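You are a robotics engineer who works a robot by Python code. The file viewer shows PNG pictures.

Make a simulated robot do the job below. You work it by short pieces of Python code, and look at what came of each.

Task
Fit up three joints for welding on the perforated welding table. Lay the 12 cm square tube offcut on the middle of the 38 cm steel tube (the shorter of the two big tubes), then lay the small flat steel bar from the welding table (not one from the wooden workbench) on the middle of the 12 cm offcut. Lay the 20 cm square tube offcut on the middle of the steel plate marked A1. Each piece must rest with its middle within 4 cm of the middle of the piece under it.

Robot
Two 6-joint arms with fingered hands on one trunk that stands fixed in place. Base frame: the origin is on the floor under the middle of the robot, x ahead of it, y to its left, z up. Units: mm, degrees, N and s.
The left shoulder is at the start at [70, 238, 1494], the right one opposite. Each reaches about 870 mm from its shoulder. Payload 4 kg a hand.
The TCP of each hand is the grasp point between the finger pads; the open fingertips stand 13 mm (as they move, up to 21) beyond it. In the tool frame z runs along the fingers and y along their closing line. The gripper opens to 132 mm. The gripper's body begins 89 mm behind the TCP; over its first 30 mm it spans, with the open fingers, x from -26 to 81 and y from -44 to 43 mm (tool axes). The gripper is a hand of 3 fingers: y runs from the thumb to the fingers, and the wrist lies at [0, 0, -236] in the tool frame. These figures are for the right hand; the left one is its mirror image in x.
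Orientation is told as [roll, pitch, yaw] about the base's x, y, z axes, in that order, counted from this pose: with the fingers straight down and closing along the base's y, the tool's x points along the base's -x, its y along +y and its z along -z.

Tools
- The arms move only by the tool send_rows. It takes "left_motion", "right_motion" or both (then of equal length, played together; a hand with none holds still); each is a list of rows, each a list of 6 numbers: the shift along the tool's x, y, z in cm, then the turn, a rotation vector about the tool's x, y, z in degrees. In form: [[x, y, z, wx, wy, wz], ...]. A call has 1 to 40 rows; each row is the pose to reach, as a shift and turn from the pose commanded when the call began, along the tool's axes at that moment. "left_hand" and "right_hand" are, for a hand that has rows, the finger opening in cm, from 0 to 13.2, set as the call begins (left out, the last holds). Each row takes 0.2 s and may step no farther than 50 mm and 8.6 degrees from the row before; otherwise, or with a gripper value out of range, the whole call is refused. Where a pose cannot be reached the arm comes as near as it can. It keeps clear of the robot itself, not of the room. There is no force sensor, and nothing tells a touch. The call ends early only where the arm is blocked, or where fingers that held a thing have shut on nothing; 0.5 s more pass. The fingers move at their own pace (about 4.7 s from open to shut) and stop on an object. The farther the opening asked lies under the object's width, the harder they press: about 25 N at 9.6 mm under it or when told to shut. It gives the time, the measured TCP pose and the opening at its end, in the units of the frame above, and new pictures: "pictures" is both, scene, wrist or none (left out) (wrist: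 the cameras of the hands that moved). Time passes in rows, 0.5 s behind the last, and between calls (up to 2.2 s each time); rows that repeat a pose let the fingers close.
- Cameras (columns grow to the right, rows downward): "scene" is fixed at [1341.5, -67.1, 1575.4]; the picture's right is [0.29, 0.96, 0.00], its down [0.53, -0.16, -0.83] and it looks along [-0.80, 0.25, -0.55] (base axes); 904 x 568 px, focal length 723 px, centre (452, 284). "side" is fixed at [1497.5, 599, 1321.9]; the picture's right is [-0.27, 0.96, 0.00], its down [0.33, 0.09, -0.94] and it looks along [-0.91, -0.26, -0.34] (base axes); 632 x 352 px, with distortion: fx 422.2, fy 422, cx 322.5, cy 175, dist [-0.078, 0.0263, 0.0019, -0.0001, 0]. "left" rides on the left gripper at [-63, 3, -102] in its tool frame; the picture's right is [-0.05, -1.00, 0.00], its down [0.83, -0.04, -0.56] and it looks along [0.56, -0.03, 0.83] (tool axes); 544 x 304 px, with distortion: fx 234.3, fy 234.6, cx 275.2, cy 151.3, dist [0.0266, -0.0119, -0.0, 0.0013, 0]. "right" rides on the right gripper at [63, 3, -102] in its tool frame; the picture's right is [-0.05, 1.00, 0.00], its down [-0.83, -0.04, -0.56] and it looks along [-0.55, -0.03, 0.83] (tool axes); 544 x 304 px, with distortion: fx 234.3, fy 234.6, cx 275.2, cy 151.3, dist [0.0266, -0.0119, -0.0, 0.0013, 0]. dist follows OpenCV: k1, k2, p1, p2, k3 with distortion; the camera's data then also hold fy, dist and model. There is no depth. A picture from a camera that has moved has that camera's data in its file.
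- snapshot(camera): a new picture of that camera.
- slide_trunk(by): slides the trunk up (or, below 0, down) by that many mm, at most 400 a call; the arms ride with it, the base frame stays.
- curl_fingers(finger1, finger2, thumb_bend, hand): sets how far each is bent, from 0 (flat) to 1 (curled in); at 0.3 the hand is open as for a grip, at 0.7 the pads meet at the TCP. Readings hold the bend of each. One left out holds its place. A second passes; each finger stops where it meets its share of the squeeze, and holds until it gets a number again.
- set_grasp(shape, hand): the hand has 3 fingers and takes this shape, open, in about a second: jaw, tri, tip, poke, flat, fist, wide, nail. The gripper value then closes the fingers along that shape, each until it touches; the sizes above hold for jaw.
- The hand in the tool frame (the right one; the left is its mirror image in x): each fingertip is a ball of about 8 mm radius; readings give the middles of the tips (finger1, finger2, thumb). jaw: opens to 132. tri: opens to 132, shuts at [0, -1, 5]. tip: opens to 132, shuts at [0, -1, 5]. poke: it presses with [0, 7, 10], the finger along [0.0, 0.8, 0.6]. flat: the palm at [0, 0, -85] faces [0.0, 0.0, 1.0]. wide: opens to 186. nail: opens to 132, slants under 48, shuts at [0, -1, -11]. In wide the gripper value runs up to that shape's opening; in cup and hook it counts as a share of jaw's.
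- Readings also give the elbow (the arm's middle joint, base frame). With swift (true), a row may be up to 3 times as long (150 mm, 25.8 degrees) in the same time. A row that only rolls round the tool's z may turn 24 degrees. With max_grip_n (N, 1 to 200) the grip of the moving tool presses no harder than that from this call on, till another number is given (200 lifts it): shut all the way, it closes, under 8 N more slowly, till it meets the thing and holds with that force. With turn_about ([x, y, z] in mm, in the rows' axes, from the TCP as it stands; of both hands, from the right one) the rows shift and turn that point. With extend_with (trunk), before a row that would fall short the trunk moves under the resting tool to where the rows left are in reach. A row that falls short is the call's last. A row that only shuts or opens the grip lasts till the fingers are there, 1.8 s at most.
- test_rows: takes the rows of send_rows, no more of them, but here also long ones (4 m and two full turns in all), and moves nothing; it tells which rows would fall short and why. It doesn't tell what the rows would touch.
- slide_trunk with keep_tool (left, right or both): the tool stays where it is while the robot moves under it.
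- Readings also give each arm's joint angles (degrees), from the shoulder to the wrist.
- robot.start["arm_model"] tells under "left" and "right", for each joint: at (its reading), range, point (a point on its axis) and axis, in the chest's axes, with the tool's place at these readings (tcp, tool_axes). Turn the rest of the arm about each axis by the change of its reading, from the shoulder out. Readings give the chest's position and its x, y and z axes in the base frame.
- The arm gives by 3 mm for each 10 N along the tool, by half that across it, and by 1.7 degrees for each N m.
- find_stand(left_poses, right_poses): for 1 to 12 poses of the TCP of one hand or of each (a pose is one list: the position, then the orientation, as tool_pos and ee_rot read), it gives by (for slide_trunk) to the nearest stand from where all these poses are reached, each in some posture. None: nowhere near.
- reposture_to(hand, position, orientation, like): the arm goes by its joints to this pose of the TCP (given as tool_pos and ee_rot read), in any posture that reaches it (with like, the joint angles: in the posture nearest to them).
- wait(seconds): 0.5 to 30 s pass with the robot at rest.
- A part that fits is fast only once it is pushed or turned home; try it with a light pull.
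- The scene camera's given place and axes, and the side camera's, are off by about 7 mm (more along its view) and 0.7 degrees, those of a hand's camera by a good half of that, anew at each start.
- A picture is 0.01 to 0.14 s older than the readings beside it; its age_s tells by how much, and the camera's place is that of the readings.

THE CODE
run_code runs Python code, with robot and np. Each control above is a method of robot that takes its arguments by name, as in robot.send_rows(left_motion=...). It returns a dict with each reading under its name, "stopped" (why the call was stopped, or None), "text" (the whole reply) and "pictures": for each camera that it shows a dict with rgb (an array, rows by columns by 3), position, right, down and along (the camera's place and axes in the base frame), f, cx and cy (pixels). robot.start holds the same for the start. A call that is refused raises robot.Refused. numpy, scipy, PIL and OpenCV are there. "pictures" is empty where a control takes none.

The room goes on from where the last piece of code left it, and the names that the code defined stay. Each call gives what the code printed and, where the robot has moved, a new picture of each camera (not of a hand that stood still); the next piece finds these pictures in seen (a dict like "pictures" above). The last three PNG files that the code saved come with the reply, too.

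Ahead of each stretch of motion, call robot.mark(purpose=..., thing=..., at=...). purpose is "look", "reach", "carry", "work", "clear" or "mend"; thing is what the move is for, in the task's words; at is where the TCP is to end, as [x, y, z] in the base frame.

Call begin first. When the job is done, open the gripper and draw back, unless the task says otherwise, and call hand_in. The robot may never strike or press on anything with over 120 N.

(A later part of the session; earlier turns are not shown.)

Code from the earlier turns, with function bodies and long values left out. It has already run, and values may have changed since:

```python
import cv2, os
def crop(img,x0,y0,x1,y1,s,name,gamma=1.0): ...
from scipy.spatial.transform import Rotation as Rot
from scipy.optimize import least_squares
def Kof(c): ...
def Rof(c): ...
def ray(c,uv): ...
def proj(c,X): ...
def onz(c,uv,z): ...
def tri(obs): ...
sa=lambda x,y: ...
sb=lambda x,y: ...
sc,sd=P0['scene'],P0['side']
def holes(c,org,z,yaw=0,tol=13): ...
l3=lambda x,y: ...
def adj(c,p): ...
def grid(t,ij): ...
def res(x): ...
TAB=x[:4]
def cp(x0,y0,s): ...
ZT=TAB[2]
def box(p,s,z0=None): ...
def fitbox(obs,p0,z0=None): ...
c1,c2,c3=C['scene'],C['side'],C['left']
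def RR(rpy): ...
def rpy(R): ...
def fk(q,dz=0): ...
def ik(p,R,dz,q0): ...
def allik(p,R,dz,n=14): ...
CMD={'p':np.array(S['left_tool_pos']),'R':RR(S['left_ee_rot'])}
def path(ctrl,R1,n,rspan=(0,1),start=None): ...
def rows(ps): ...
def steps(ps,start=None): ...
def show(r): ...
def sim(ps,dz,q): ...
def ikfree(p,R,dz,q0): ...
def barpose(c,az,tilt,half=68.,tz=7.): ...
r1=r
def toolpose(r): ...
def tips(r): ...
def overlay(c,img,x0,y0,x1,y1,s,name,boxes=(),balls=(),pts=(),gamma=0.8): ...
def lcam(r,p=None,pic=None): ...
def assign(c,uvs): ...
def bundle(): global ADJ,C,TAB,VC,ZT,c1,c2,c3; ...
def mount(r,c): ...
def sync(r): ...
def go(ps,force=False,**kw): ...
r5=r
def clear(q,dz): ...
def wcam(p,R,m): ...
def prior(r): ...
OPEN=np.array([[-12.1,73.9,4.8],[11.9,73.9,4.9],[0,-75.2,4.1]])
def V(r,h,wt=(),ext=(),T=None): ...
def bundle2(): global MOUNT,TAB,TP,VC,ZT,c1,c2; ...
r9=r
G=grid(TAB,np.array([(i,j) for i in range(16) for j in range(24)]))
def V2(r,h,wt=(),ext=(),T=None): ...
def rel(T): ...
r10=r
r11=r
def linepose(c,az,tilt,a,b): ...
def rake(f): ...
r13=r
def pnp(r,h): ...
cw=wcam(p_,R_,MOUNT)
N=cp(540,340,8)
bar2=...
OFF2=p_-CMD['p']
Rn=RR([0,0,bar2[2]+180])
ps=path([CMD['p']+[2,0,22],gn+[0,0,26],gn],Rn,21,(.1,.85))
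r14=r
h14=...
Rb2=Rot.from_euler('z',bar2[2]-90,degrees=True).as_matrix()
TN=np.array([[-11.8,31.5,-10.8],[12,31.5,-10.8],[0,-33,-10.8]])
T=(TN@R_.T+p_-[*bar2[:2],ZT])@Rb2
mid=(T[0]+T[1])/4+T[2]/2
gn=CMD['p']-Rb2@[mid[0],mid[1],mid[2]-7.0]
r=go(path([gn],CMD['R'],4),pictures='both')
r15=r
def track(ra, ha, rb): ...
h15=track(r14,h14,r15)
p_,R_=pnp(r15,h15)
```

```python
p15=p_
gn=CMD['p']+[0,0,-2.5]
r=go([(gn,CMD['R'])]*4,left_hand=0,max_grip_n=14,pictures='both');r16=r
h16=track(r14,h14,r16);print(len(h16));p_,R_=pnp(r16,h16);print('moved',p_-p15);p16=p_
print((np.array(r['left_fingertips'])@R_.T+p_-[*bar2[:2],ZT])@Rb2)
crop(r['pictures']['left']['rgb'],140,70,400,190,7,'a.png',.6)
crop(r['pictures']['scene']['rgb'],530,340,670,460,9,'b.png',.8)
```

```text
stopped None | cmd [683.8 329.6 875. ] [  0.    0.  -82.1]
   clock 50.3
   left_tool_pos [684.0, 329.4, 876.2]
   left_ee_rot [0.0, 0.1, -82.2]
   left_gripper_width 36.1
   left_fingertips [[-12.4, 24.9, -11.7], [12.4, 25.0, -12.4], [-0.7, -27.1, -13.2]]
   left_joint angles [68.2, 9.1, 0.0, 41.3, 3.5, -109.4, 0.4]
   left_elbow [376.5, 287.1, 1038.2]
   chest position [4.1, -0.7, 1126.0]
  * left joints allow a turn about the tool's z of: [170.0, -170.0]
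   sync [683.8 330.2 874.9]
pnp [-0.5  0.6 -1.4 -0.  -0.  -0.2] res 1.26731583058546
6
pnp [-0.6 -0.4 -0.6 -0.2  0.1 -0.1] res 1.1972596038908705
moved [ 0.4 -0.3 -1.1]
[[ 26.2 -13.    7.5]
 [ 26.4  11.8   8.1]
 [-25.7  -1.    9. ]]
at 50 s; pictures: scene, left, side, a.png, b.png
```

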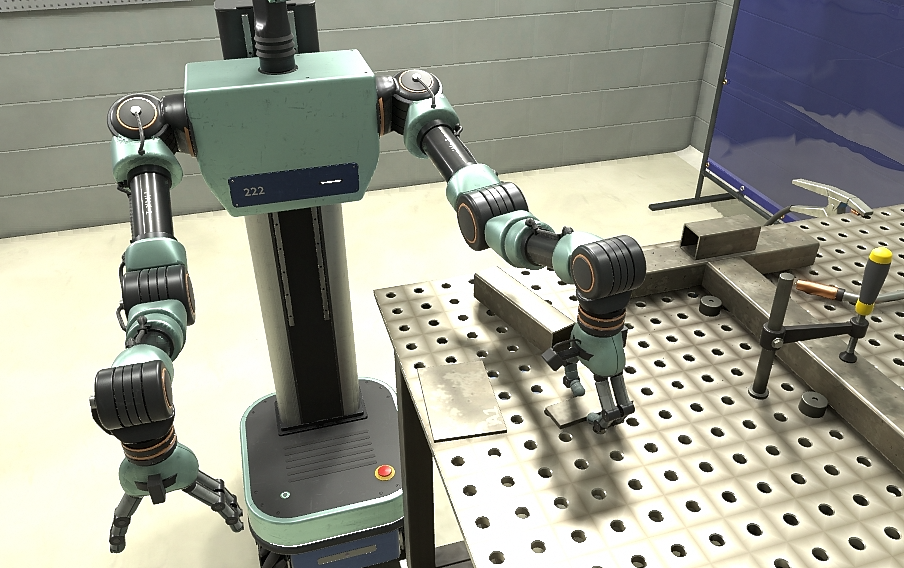

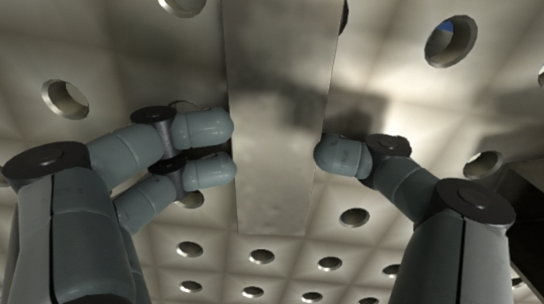

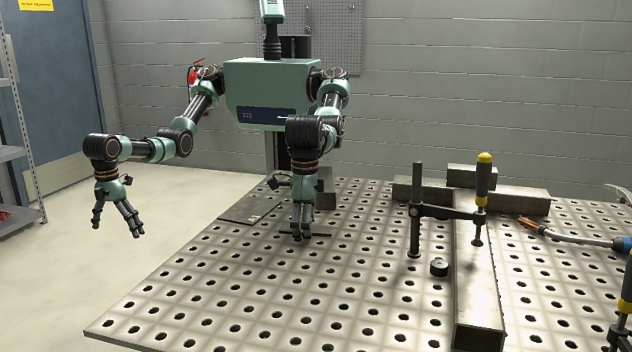

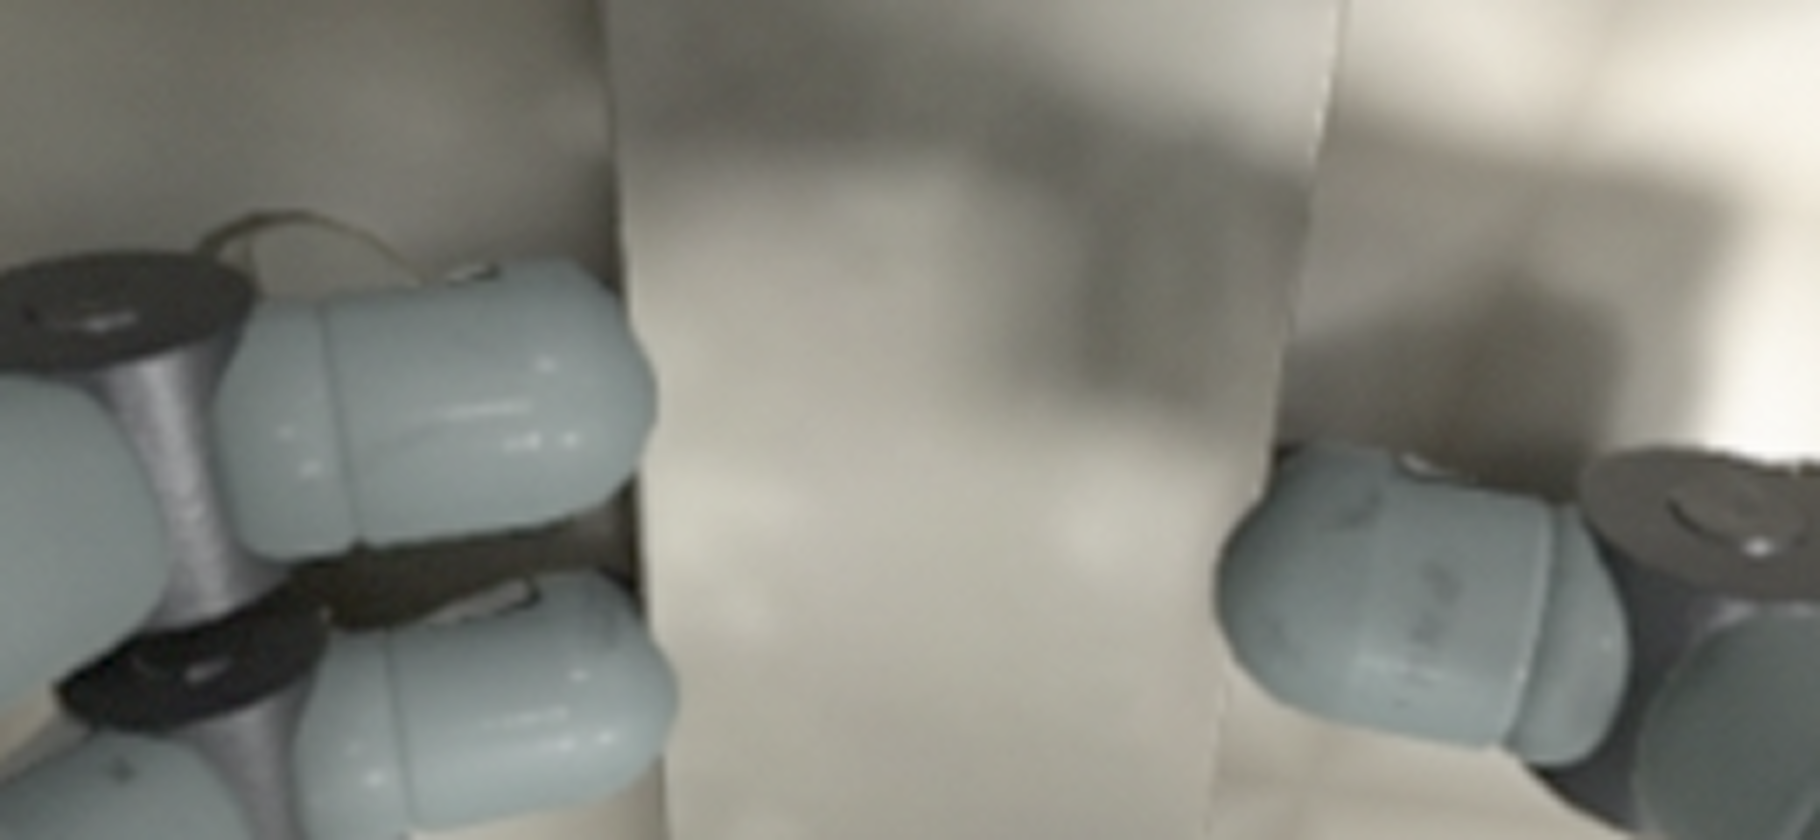

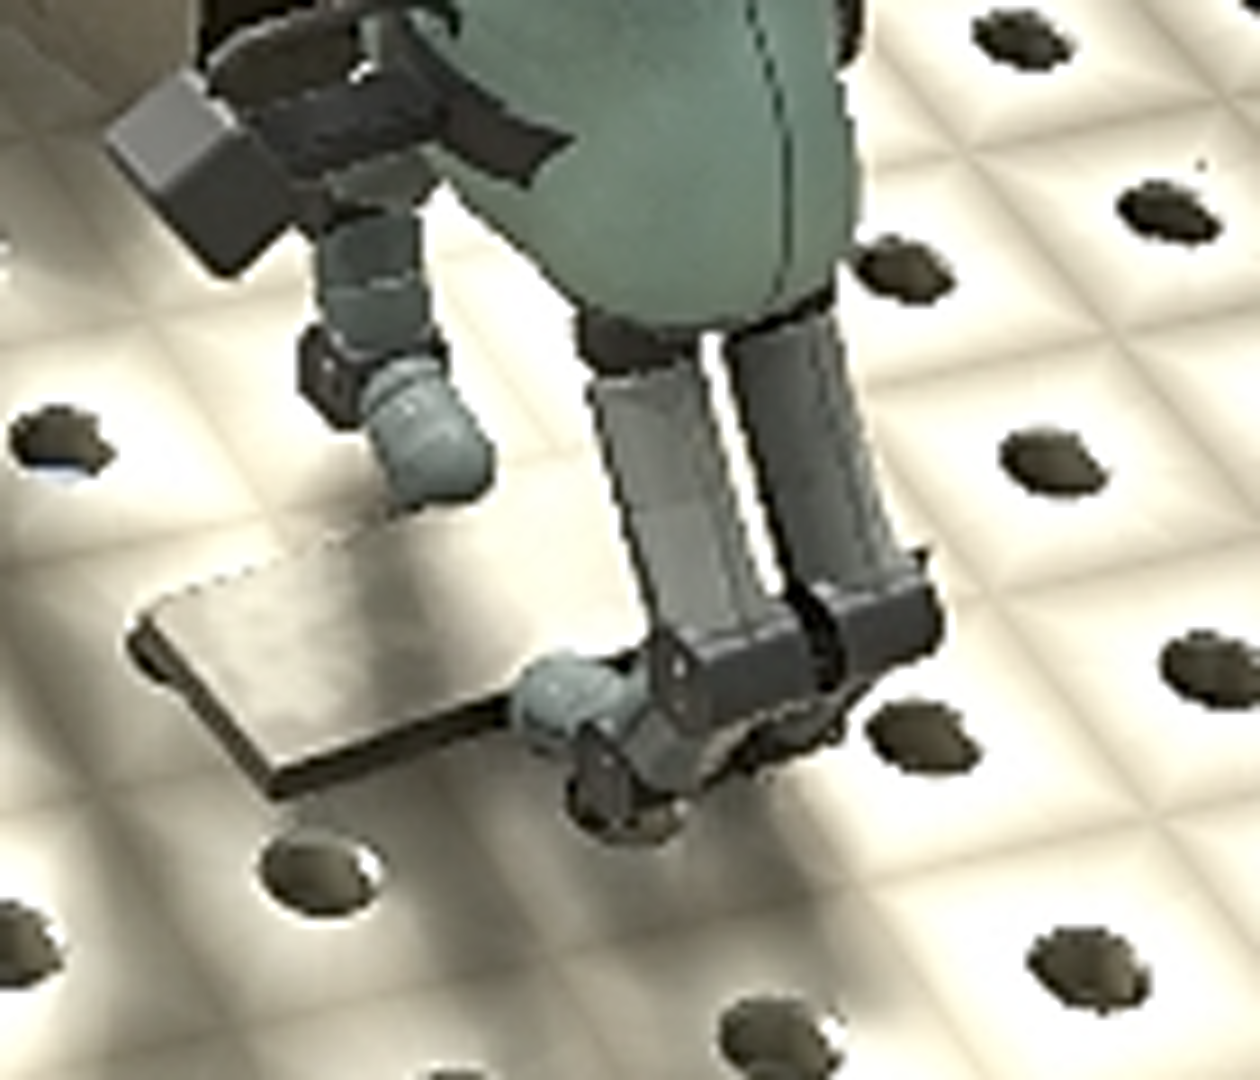

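```python
robot.mark(purpose='carry',thing='small flat steel bar',at=[433,690,980])
r=go(path([gn+[0,0,15]],CMD['R'],4),pictures='both');r17=r
crop(r['pictures']['left']['rgb'],140,70,400,190,7,'a.png',.6)
crop(r['pictures']['scene']['rgb'],530,340,670,460,9,'b.png',.8)
```

```text
stopped stopped in row 4 (left hand): the held thing left the tool; the commanded pose is now the measured one | cmd [683.8 329.6 890. ] [  0.    0.  -82.1]
   clock 51.7
   left_tool_pos [683.9, 330.8, 889.8]
   left_ee_rot [-0.1, 0.1, -82.2]
   left_gripper_width 20.9
   left_fingertips [[-12.1, 17.0, -12.2], [11.8, 16.5, -12.0], [-1.2, -18.4, -14.0]]
   left_joint angles [69.5, 9.1, 0.0, 41.4, 3.3, -110.9, 0.3]
   left_elbow [376.6, 289.7, 1046.1]
   chest position [4.5, 0.4, 1126.8]
  * left joints allow a turn about the tool's z of: [170.0, -170.0]
  * stopped in row 4 (left hand): the held thing left the tool; the commanded pose is now the measured one
   sync [683.6 330.8 889.6]
at 52 s; pictures: scene, left, side, a.png, b.png
```

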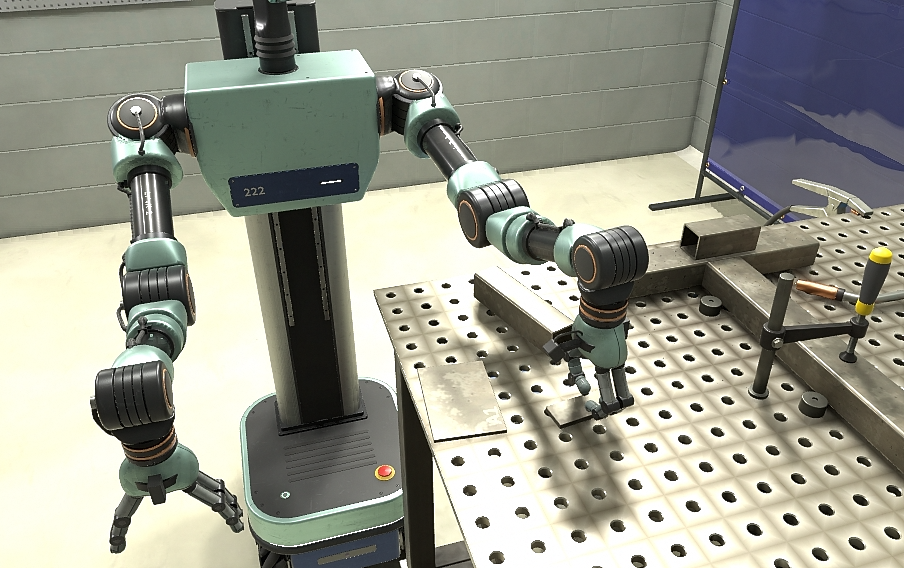

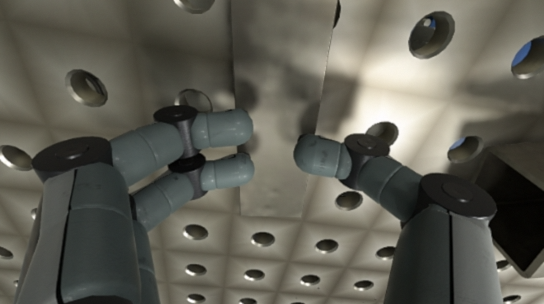

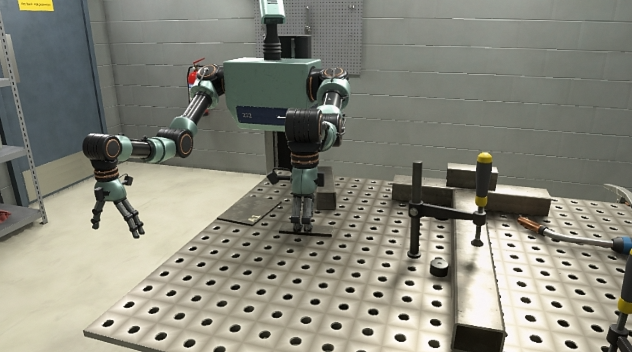

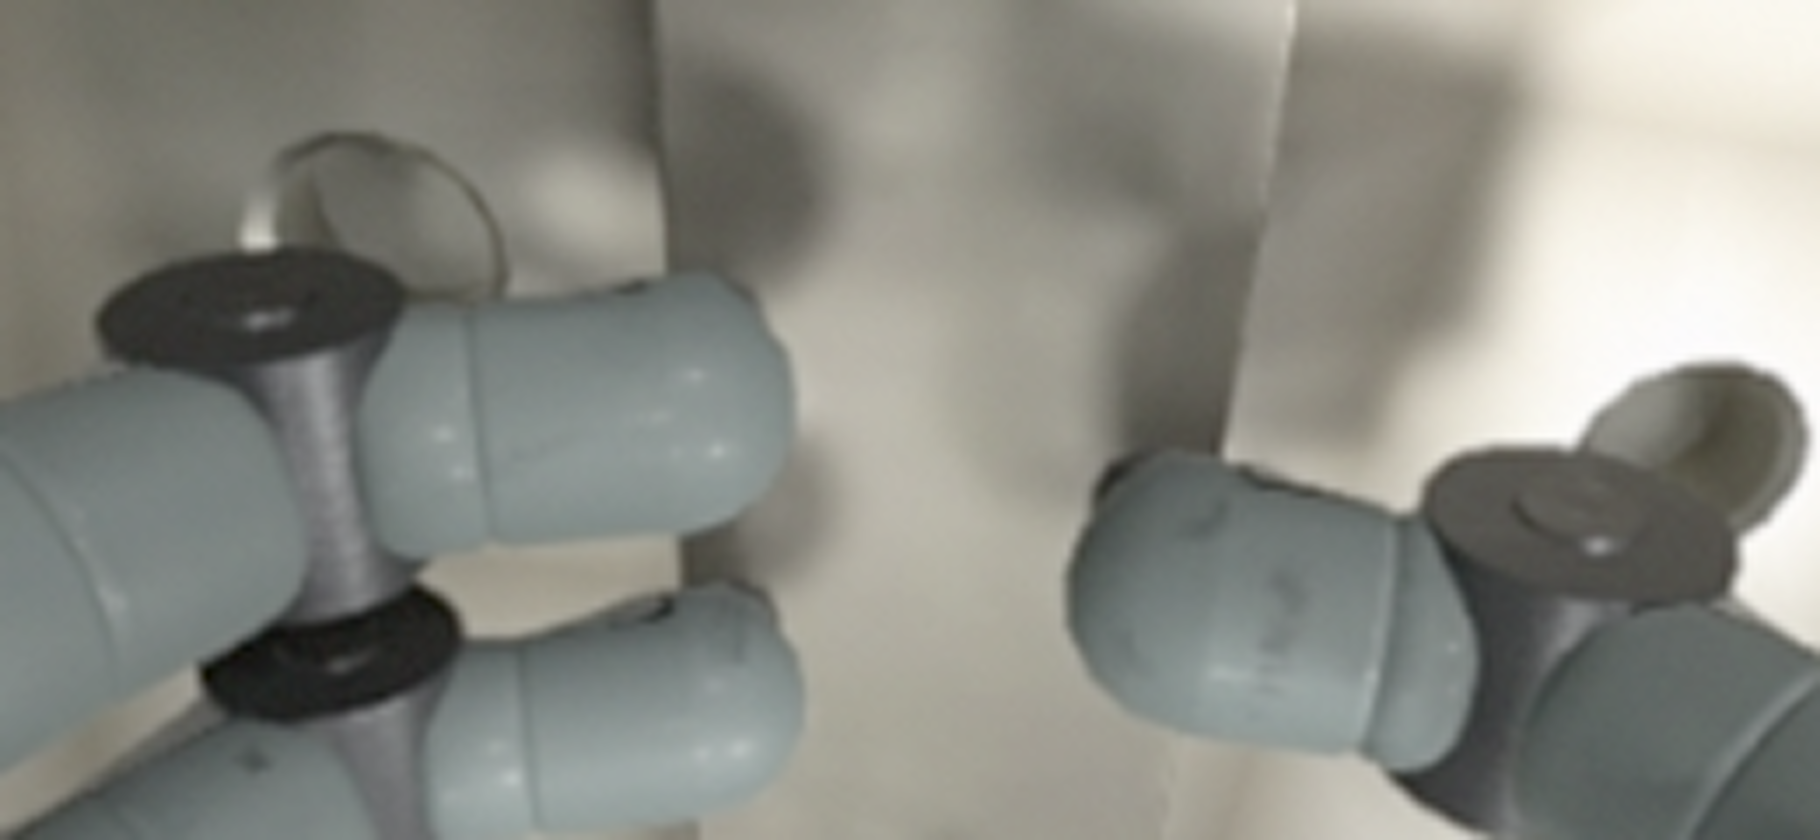

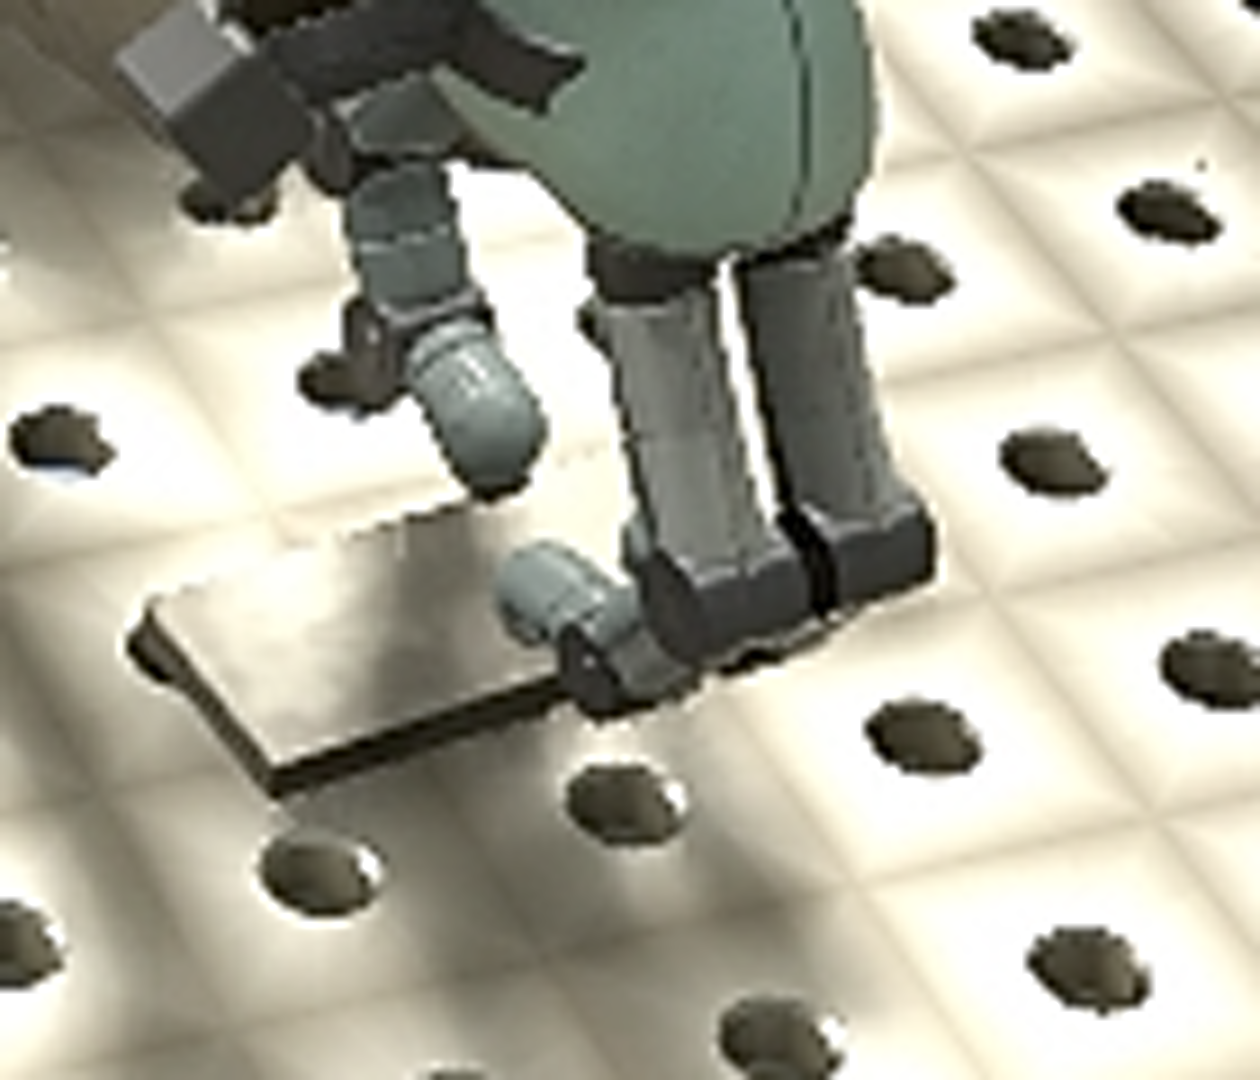

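```python
ct=wcam(np.zeros(3),np.eye(3),MOUNT)
def onx(uv,x):
    v=ray(ct,uv);return ct['position']+v*(x-ct['position'][0])/v[0]
fl=lambda x,y:(543-(60+(x+.5)/4-.5),303-(110+(y+.5)/4-.5))
w7=cp(140,70,7)
for nm,rr,th,fi in[('open',r9,l3(1333,432),l3(266,326)),('end pinch',r10,fl(228,192),fl(1575,324)),('103',r11,fl(274,191),fl(1508,331)),('63',r1,l3(1150,430),l3(432,322)),('45 held',r5,l3(1090,424),l3(488,320)),('nail48',r14,w7(1835,512),l3(405,345))]:
    T=np.array(rr['left_fingertips']);a=onx(th,-11);b=onx(fi,-22)
    print(nm,'thumb joint',a,'tip',T[2],'slant %.0f'%np.degrees(np.arctan2(T[2,1]-a[1],T[2,2]-a[2])),'| finger joint',b,'tip',T[0],'slant %.0f'%np.degrees(np.arctan2(b[1]-T[0,1],T[0,2]-b[2])))
im=np.concatenate([sc['rgb'][285:330,5:50],sc['rgb'][265:310,155:200]],1)
crop(im,0,0,90,45,18,'a.png',.6)
a=np.ascontiguousarray(r10['pictures']['left']['rgb'][::-1,::-1])
crop(np.concatenate([a[130:210,90:190],a[150:230,370:470]],1),0,0,200,80,9,'b.png',.55)
s=robot.snapshot(camera='left');crop(s['pictures']['left']['rgb'],140,70,400,190,7,'c.png',.6)
```

```text
open thumb joint [-11.  -70.1 -19.8] tip [  0.2 -76.1   4.1] slant -14 | finger joint [-22.   67.  -22.2] tip [-12.2  73.3   4.9] slant -13
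end pinch thumb joint [-11.  -61.9 -21.6] tip [ -0.6 -63.9   3.7] slant -5 | finger joint [-22.   64.5 -25.4] tip [-12.6  68.3   3.3] slant -7
103 thumb joint [-11.  -57.  -22.1] tip [ -0.3 -60.7   4.4] slant -8 | finger joint [-22.   60.  -23.5] tip [-11.1  59.4   5.3] slant 1
63 thumb joint [-11.  -44.6 -20.8] tip [  0.5 -41.1   5. ] slant 8 | finger joint [-22.   49.  -19.1] tip [-12.8  38.7   5.4] slant 23
45 held thumb joint [-11.  -36.8 -19.8] tip [  0.8 -31.1   4.5] slant 13 | finger joint [-22.   42.6 -17.8] tip [-12.4  31.4   5.1] slant 26
nail48 thumb joint [-11.  -52.6 -20.1] tip [  0.1 -33.4 -10.7] slant 64 | finger joint [-22.   49.  -25.8] tip [-11.2  31.6 -10.8] slant 49
at 52 s; pictures: a.png, b.png, c.png
```

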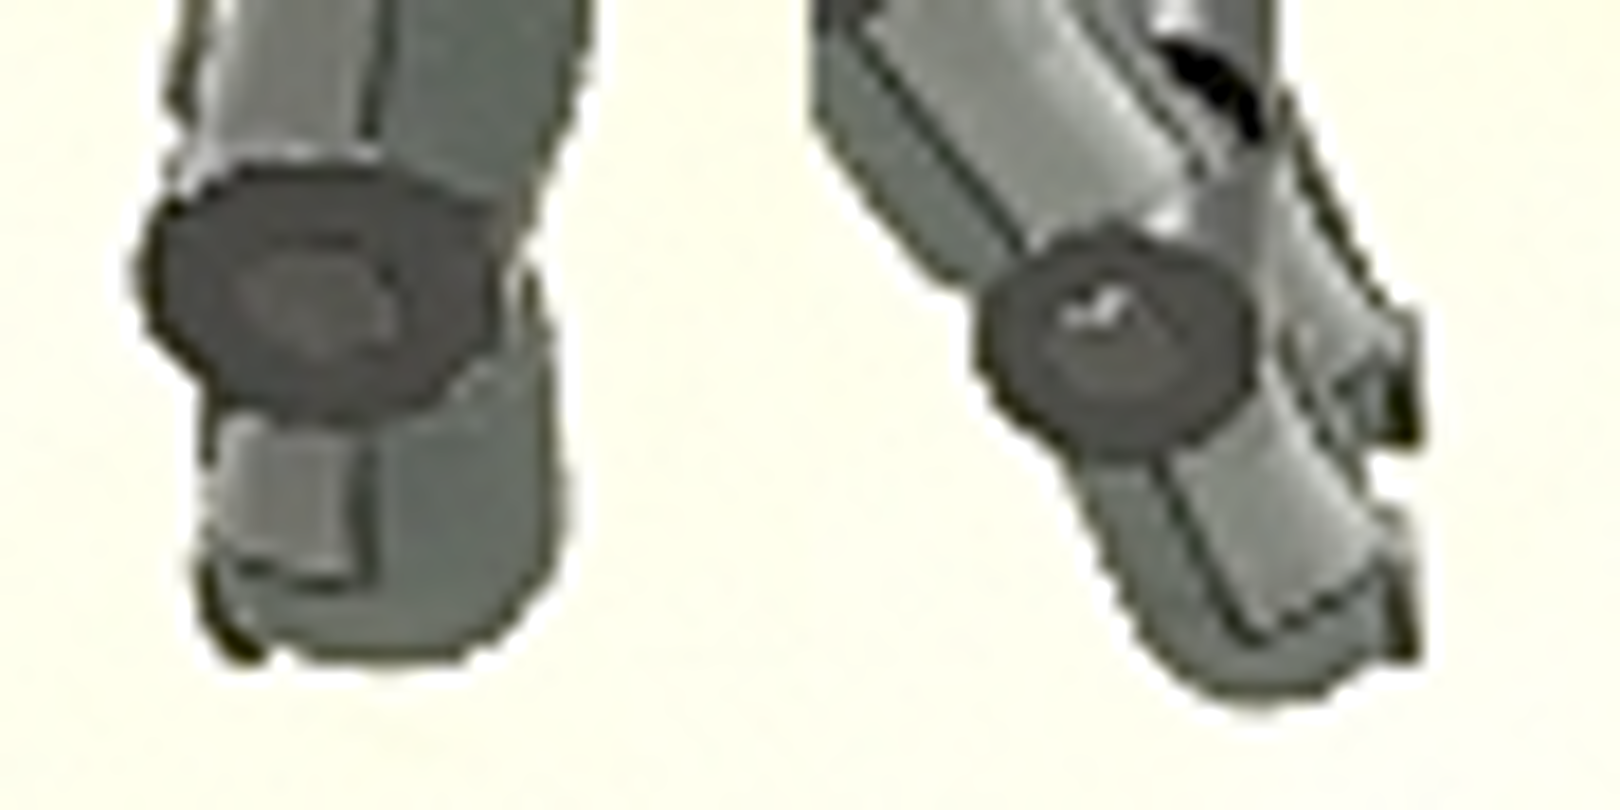

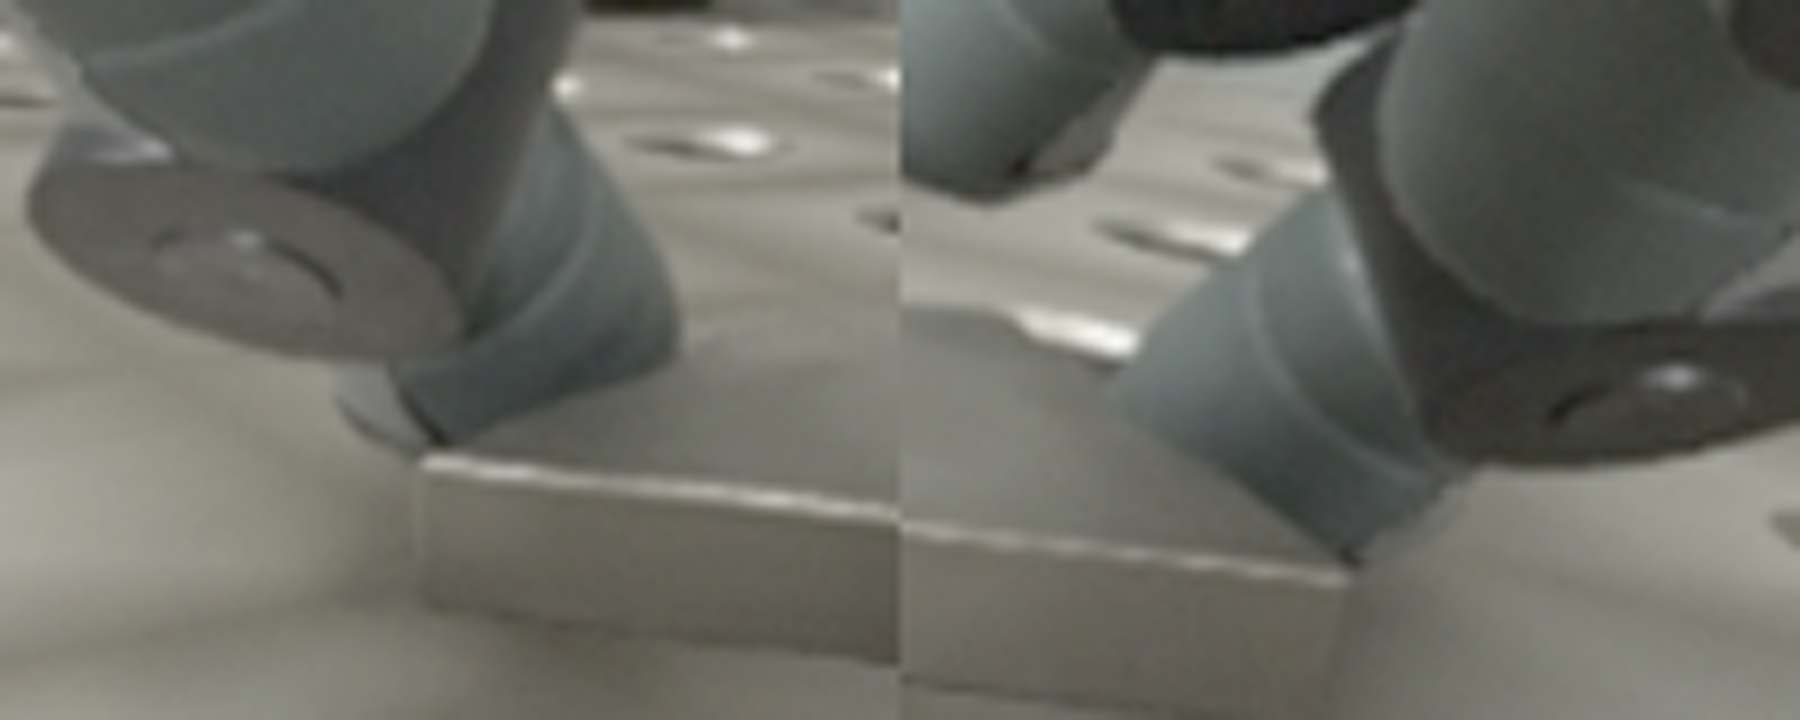

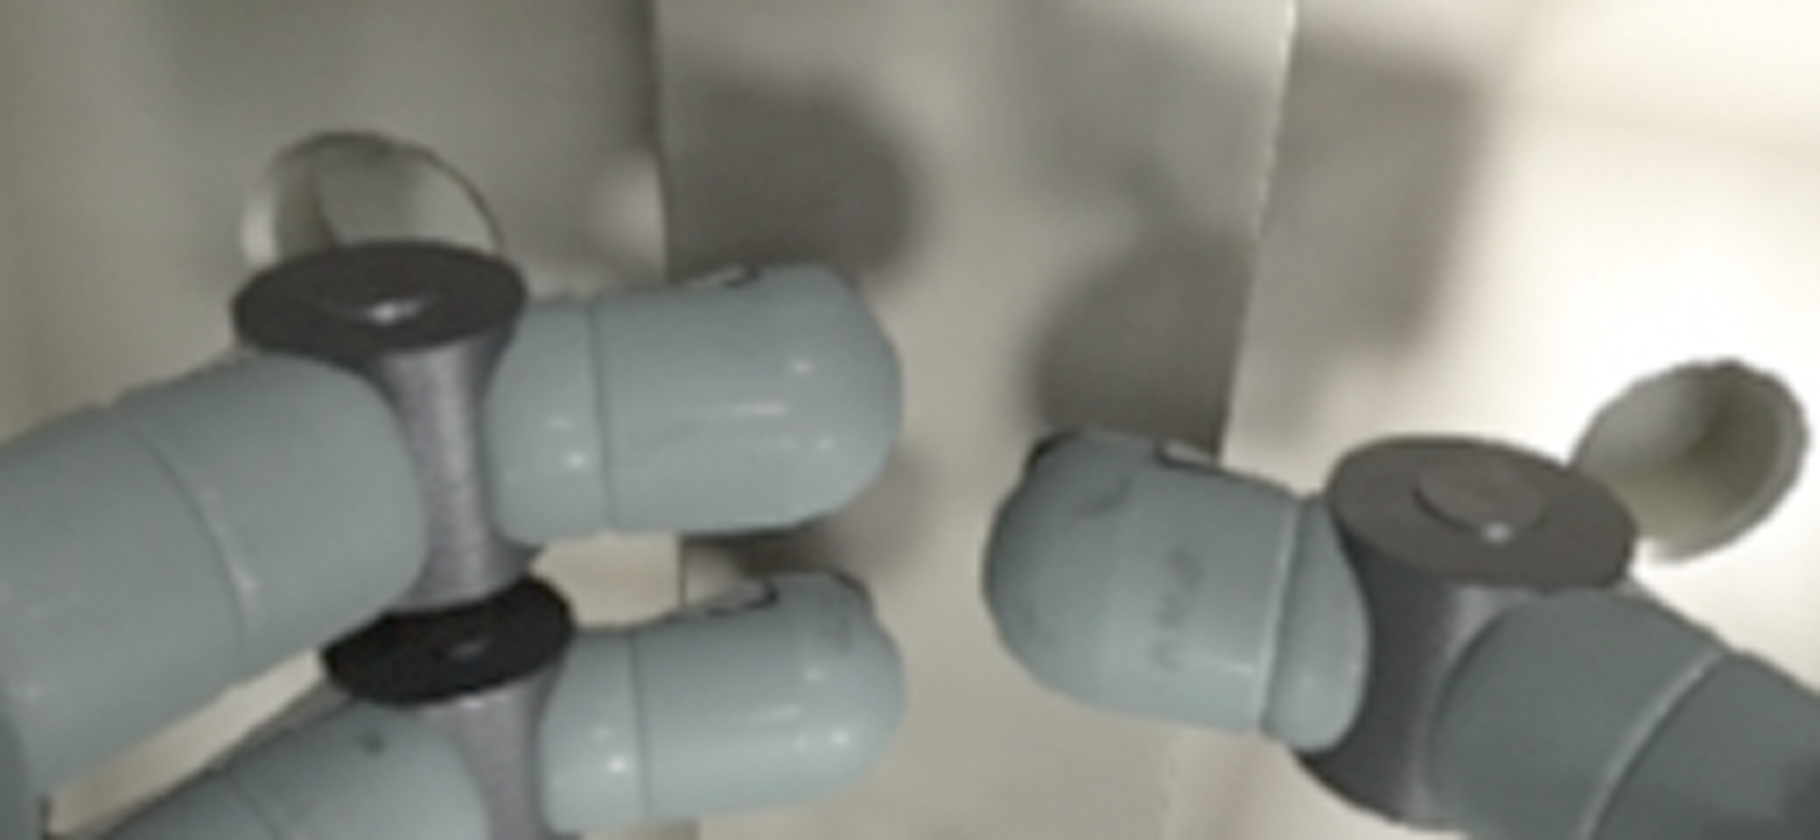

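```python
pts=[onz(c1,cp(530,340,9)(*p),ZT+8) for p in[(148,604),(277,768)]];pts0=[onz(c1,cp(530,340,9)(*p),ZT+8) for p in[(146,610),(277,770)]]
print(np.array(pts)-pts0)
robot.mark(purpose='mend',thing='small flat steel bar',at=[682,330,892])
r=robot.slide_trunk(by=35)
r=robot.set_grasp(shape='jaw',hand='left')
CMD['p'],CMD['R']=sync(r)[0],RR([0,0,-82.15]);show(r)
Rj=RR([0,0,bar2[2]+90])
gj=np.array([682.3,329.9,897.0])
ps=path([gj+[0,0,22],gj],Rj,17,(0,.93));print(steps(ps))
for p,R in ps[8:]: print(((OPEN@R.T+p-[*bar2[:2],ZT])@Rb2).ravel())
```

```text
[[-1.2  0.8  0. ]
 [-0.4  0.2  0. ]]
stopped None | cmd [684.4 330.1 925.1] [  0.    0.  -82.2]
   clock 54.3
   left_tool_pos [683.0, 329.6, 926.4]
   left_ee_rot [-0.2, 0.1, -82.2]
   left_gripper_width 130.7
   left_fingertips [[-11.8, 70.1, 7.2], [11.7, 69.0, 6.8], [-0.3, -72.8, 5.2]]
   left_joint angles [69.3, 9.1, 0.0, 41.6, 3.3, -111.0, 0.3]
   left_elbow [376.2, 289.0, 1077.7]
   chest position [4.1, 0.0, 1161.4]
(np.float64(2.6119465425460775), np.float64(8.919833170489756))
[ 36.  -65.7  24.8  55.1 -51.2  24.7 -44.3  60.5  25.5]
[ 25.4 -70.2  22.2  46.5 -58.8  22.1 -34.8  66.8  22.9]
[ 14.8 -73.   19.8  37.4 -64.8  19.7 -24.9  71.2  20.5]
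[  4.9 -74.2  17.6  28.4 -69.   17.5 -15.4  74.   18.3]
[ -3.7 -74.2  15.6  20.2 -71.7  15.5  -6.9  75.4  16.3]
[-10.7 -73.4  14.1  13.3 -73.2  14.    0.2  75.8  14.8]
[-11.3 -73.3  12.9  12.7 -73.3  12.8   0.8  75.8  13.6]
[-11.3 -73.3  12.2  12.7 -73.3  12.1   0.8  75.8  12.9]
[-11.3 -73.3  11.9  12.7 -73.3  11.8   0.8  75.8  12.6]
at 54 s; pictures: scene, right, left, side
```

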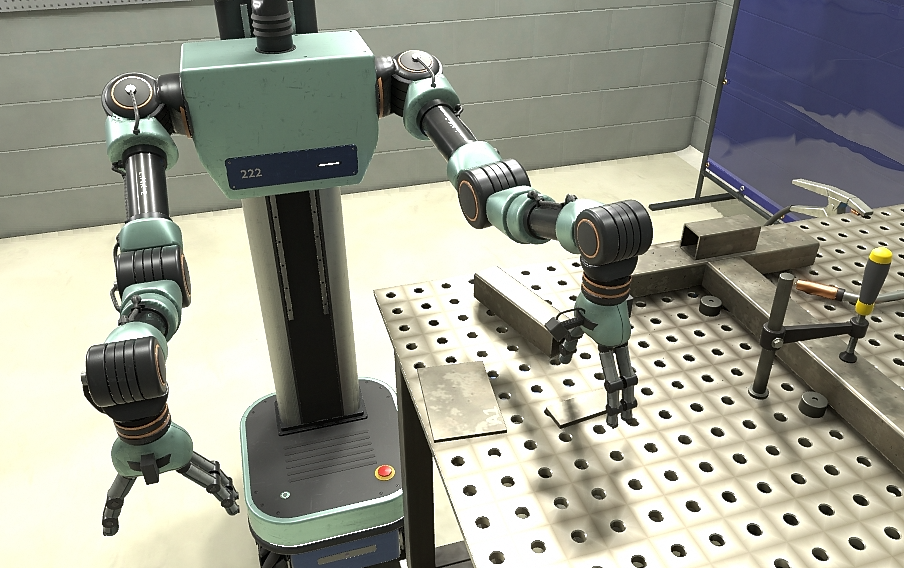

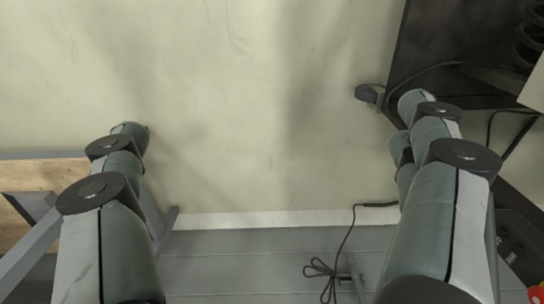

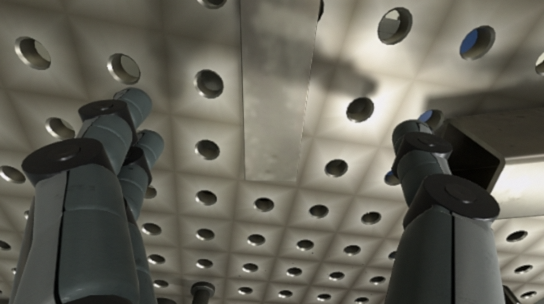

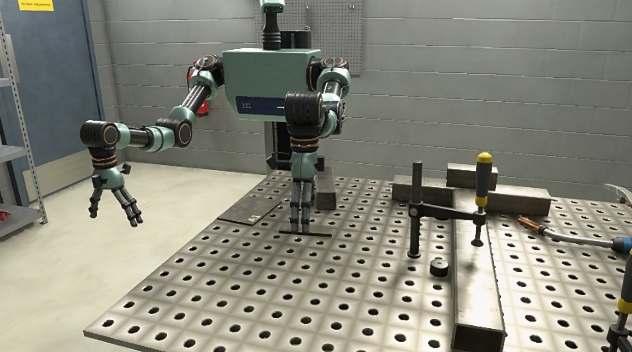

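```python
gj=np.array([681.2,330.0,896.0])
ps=path([gj+[0,0,22],gj],Rj,18,(0,.93))
r=go(ps,left_hand=12.7,pictures='both');r18=r
r['pictures']['side']=robot.snapshot(camera='side')['pictures']['side']
p_,R_=prior(r);T=np.array(r['left_fingertips'])@R_.T+p_;print((T-[*bar2[:2],ZT])@Rb2)
overlay(wcam(p_,R_,MOUNT),r['pictures']['left']['rgb'],0,0,544,304,3,'a.png',[(bar2,None)],T,G)
overlay(c1,r['pictures']['scene']['rgb'],520,340,670,450,9,'b.png',[],T)
overlay(c2,r['pictures']['side']['rgb'],255,180,365,260,12,'c.png',[],T)
```

```text
stopped None | cmd [681.2 330.  896. ] [   0.     0.  -172.1]
   clock 58.1
   left_tool_pos [680.1, 330.9, 897.1]
   left_ee_rot [-0.2, 0.0, -172.4]
   left_gripper_width 127.0
   left_fingertips [[-12.3, 70.2, 6.7], [12.6, 71.7, 4.5], [-0.1, -72.9, 4.5]]
   left_joint angles [66.1, 9.1, 0.0, 42.9, 3.7, -109.1, -89.5]
   left_elbow [370.2, 286.1, 1059.9]
   chest position [4.1, 0.0, 1161.4]
  * left joints allow a turn about the tool's z of: [80.0, -260.0]
   sync [680.6 329.4 896.3]
[[-14.  -69.6  10.4]
 [ 10.9 -71.3  12.6]
 [ -0.9  73.4  13.1]]
at 58 s; pictures: scene, left, side, a.png, b.png, c.png
```

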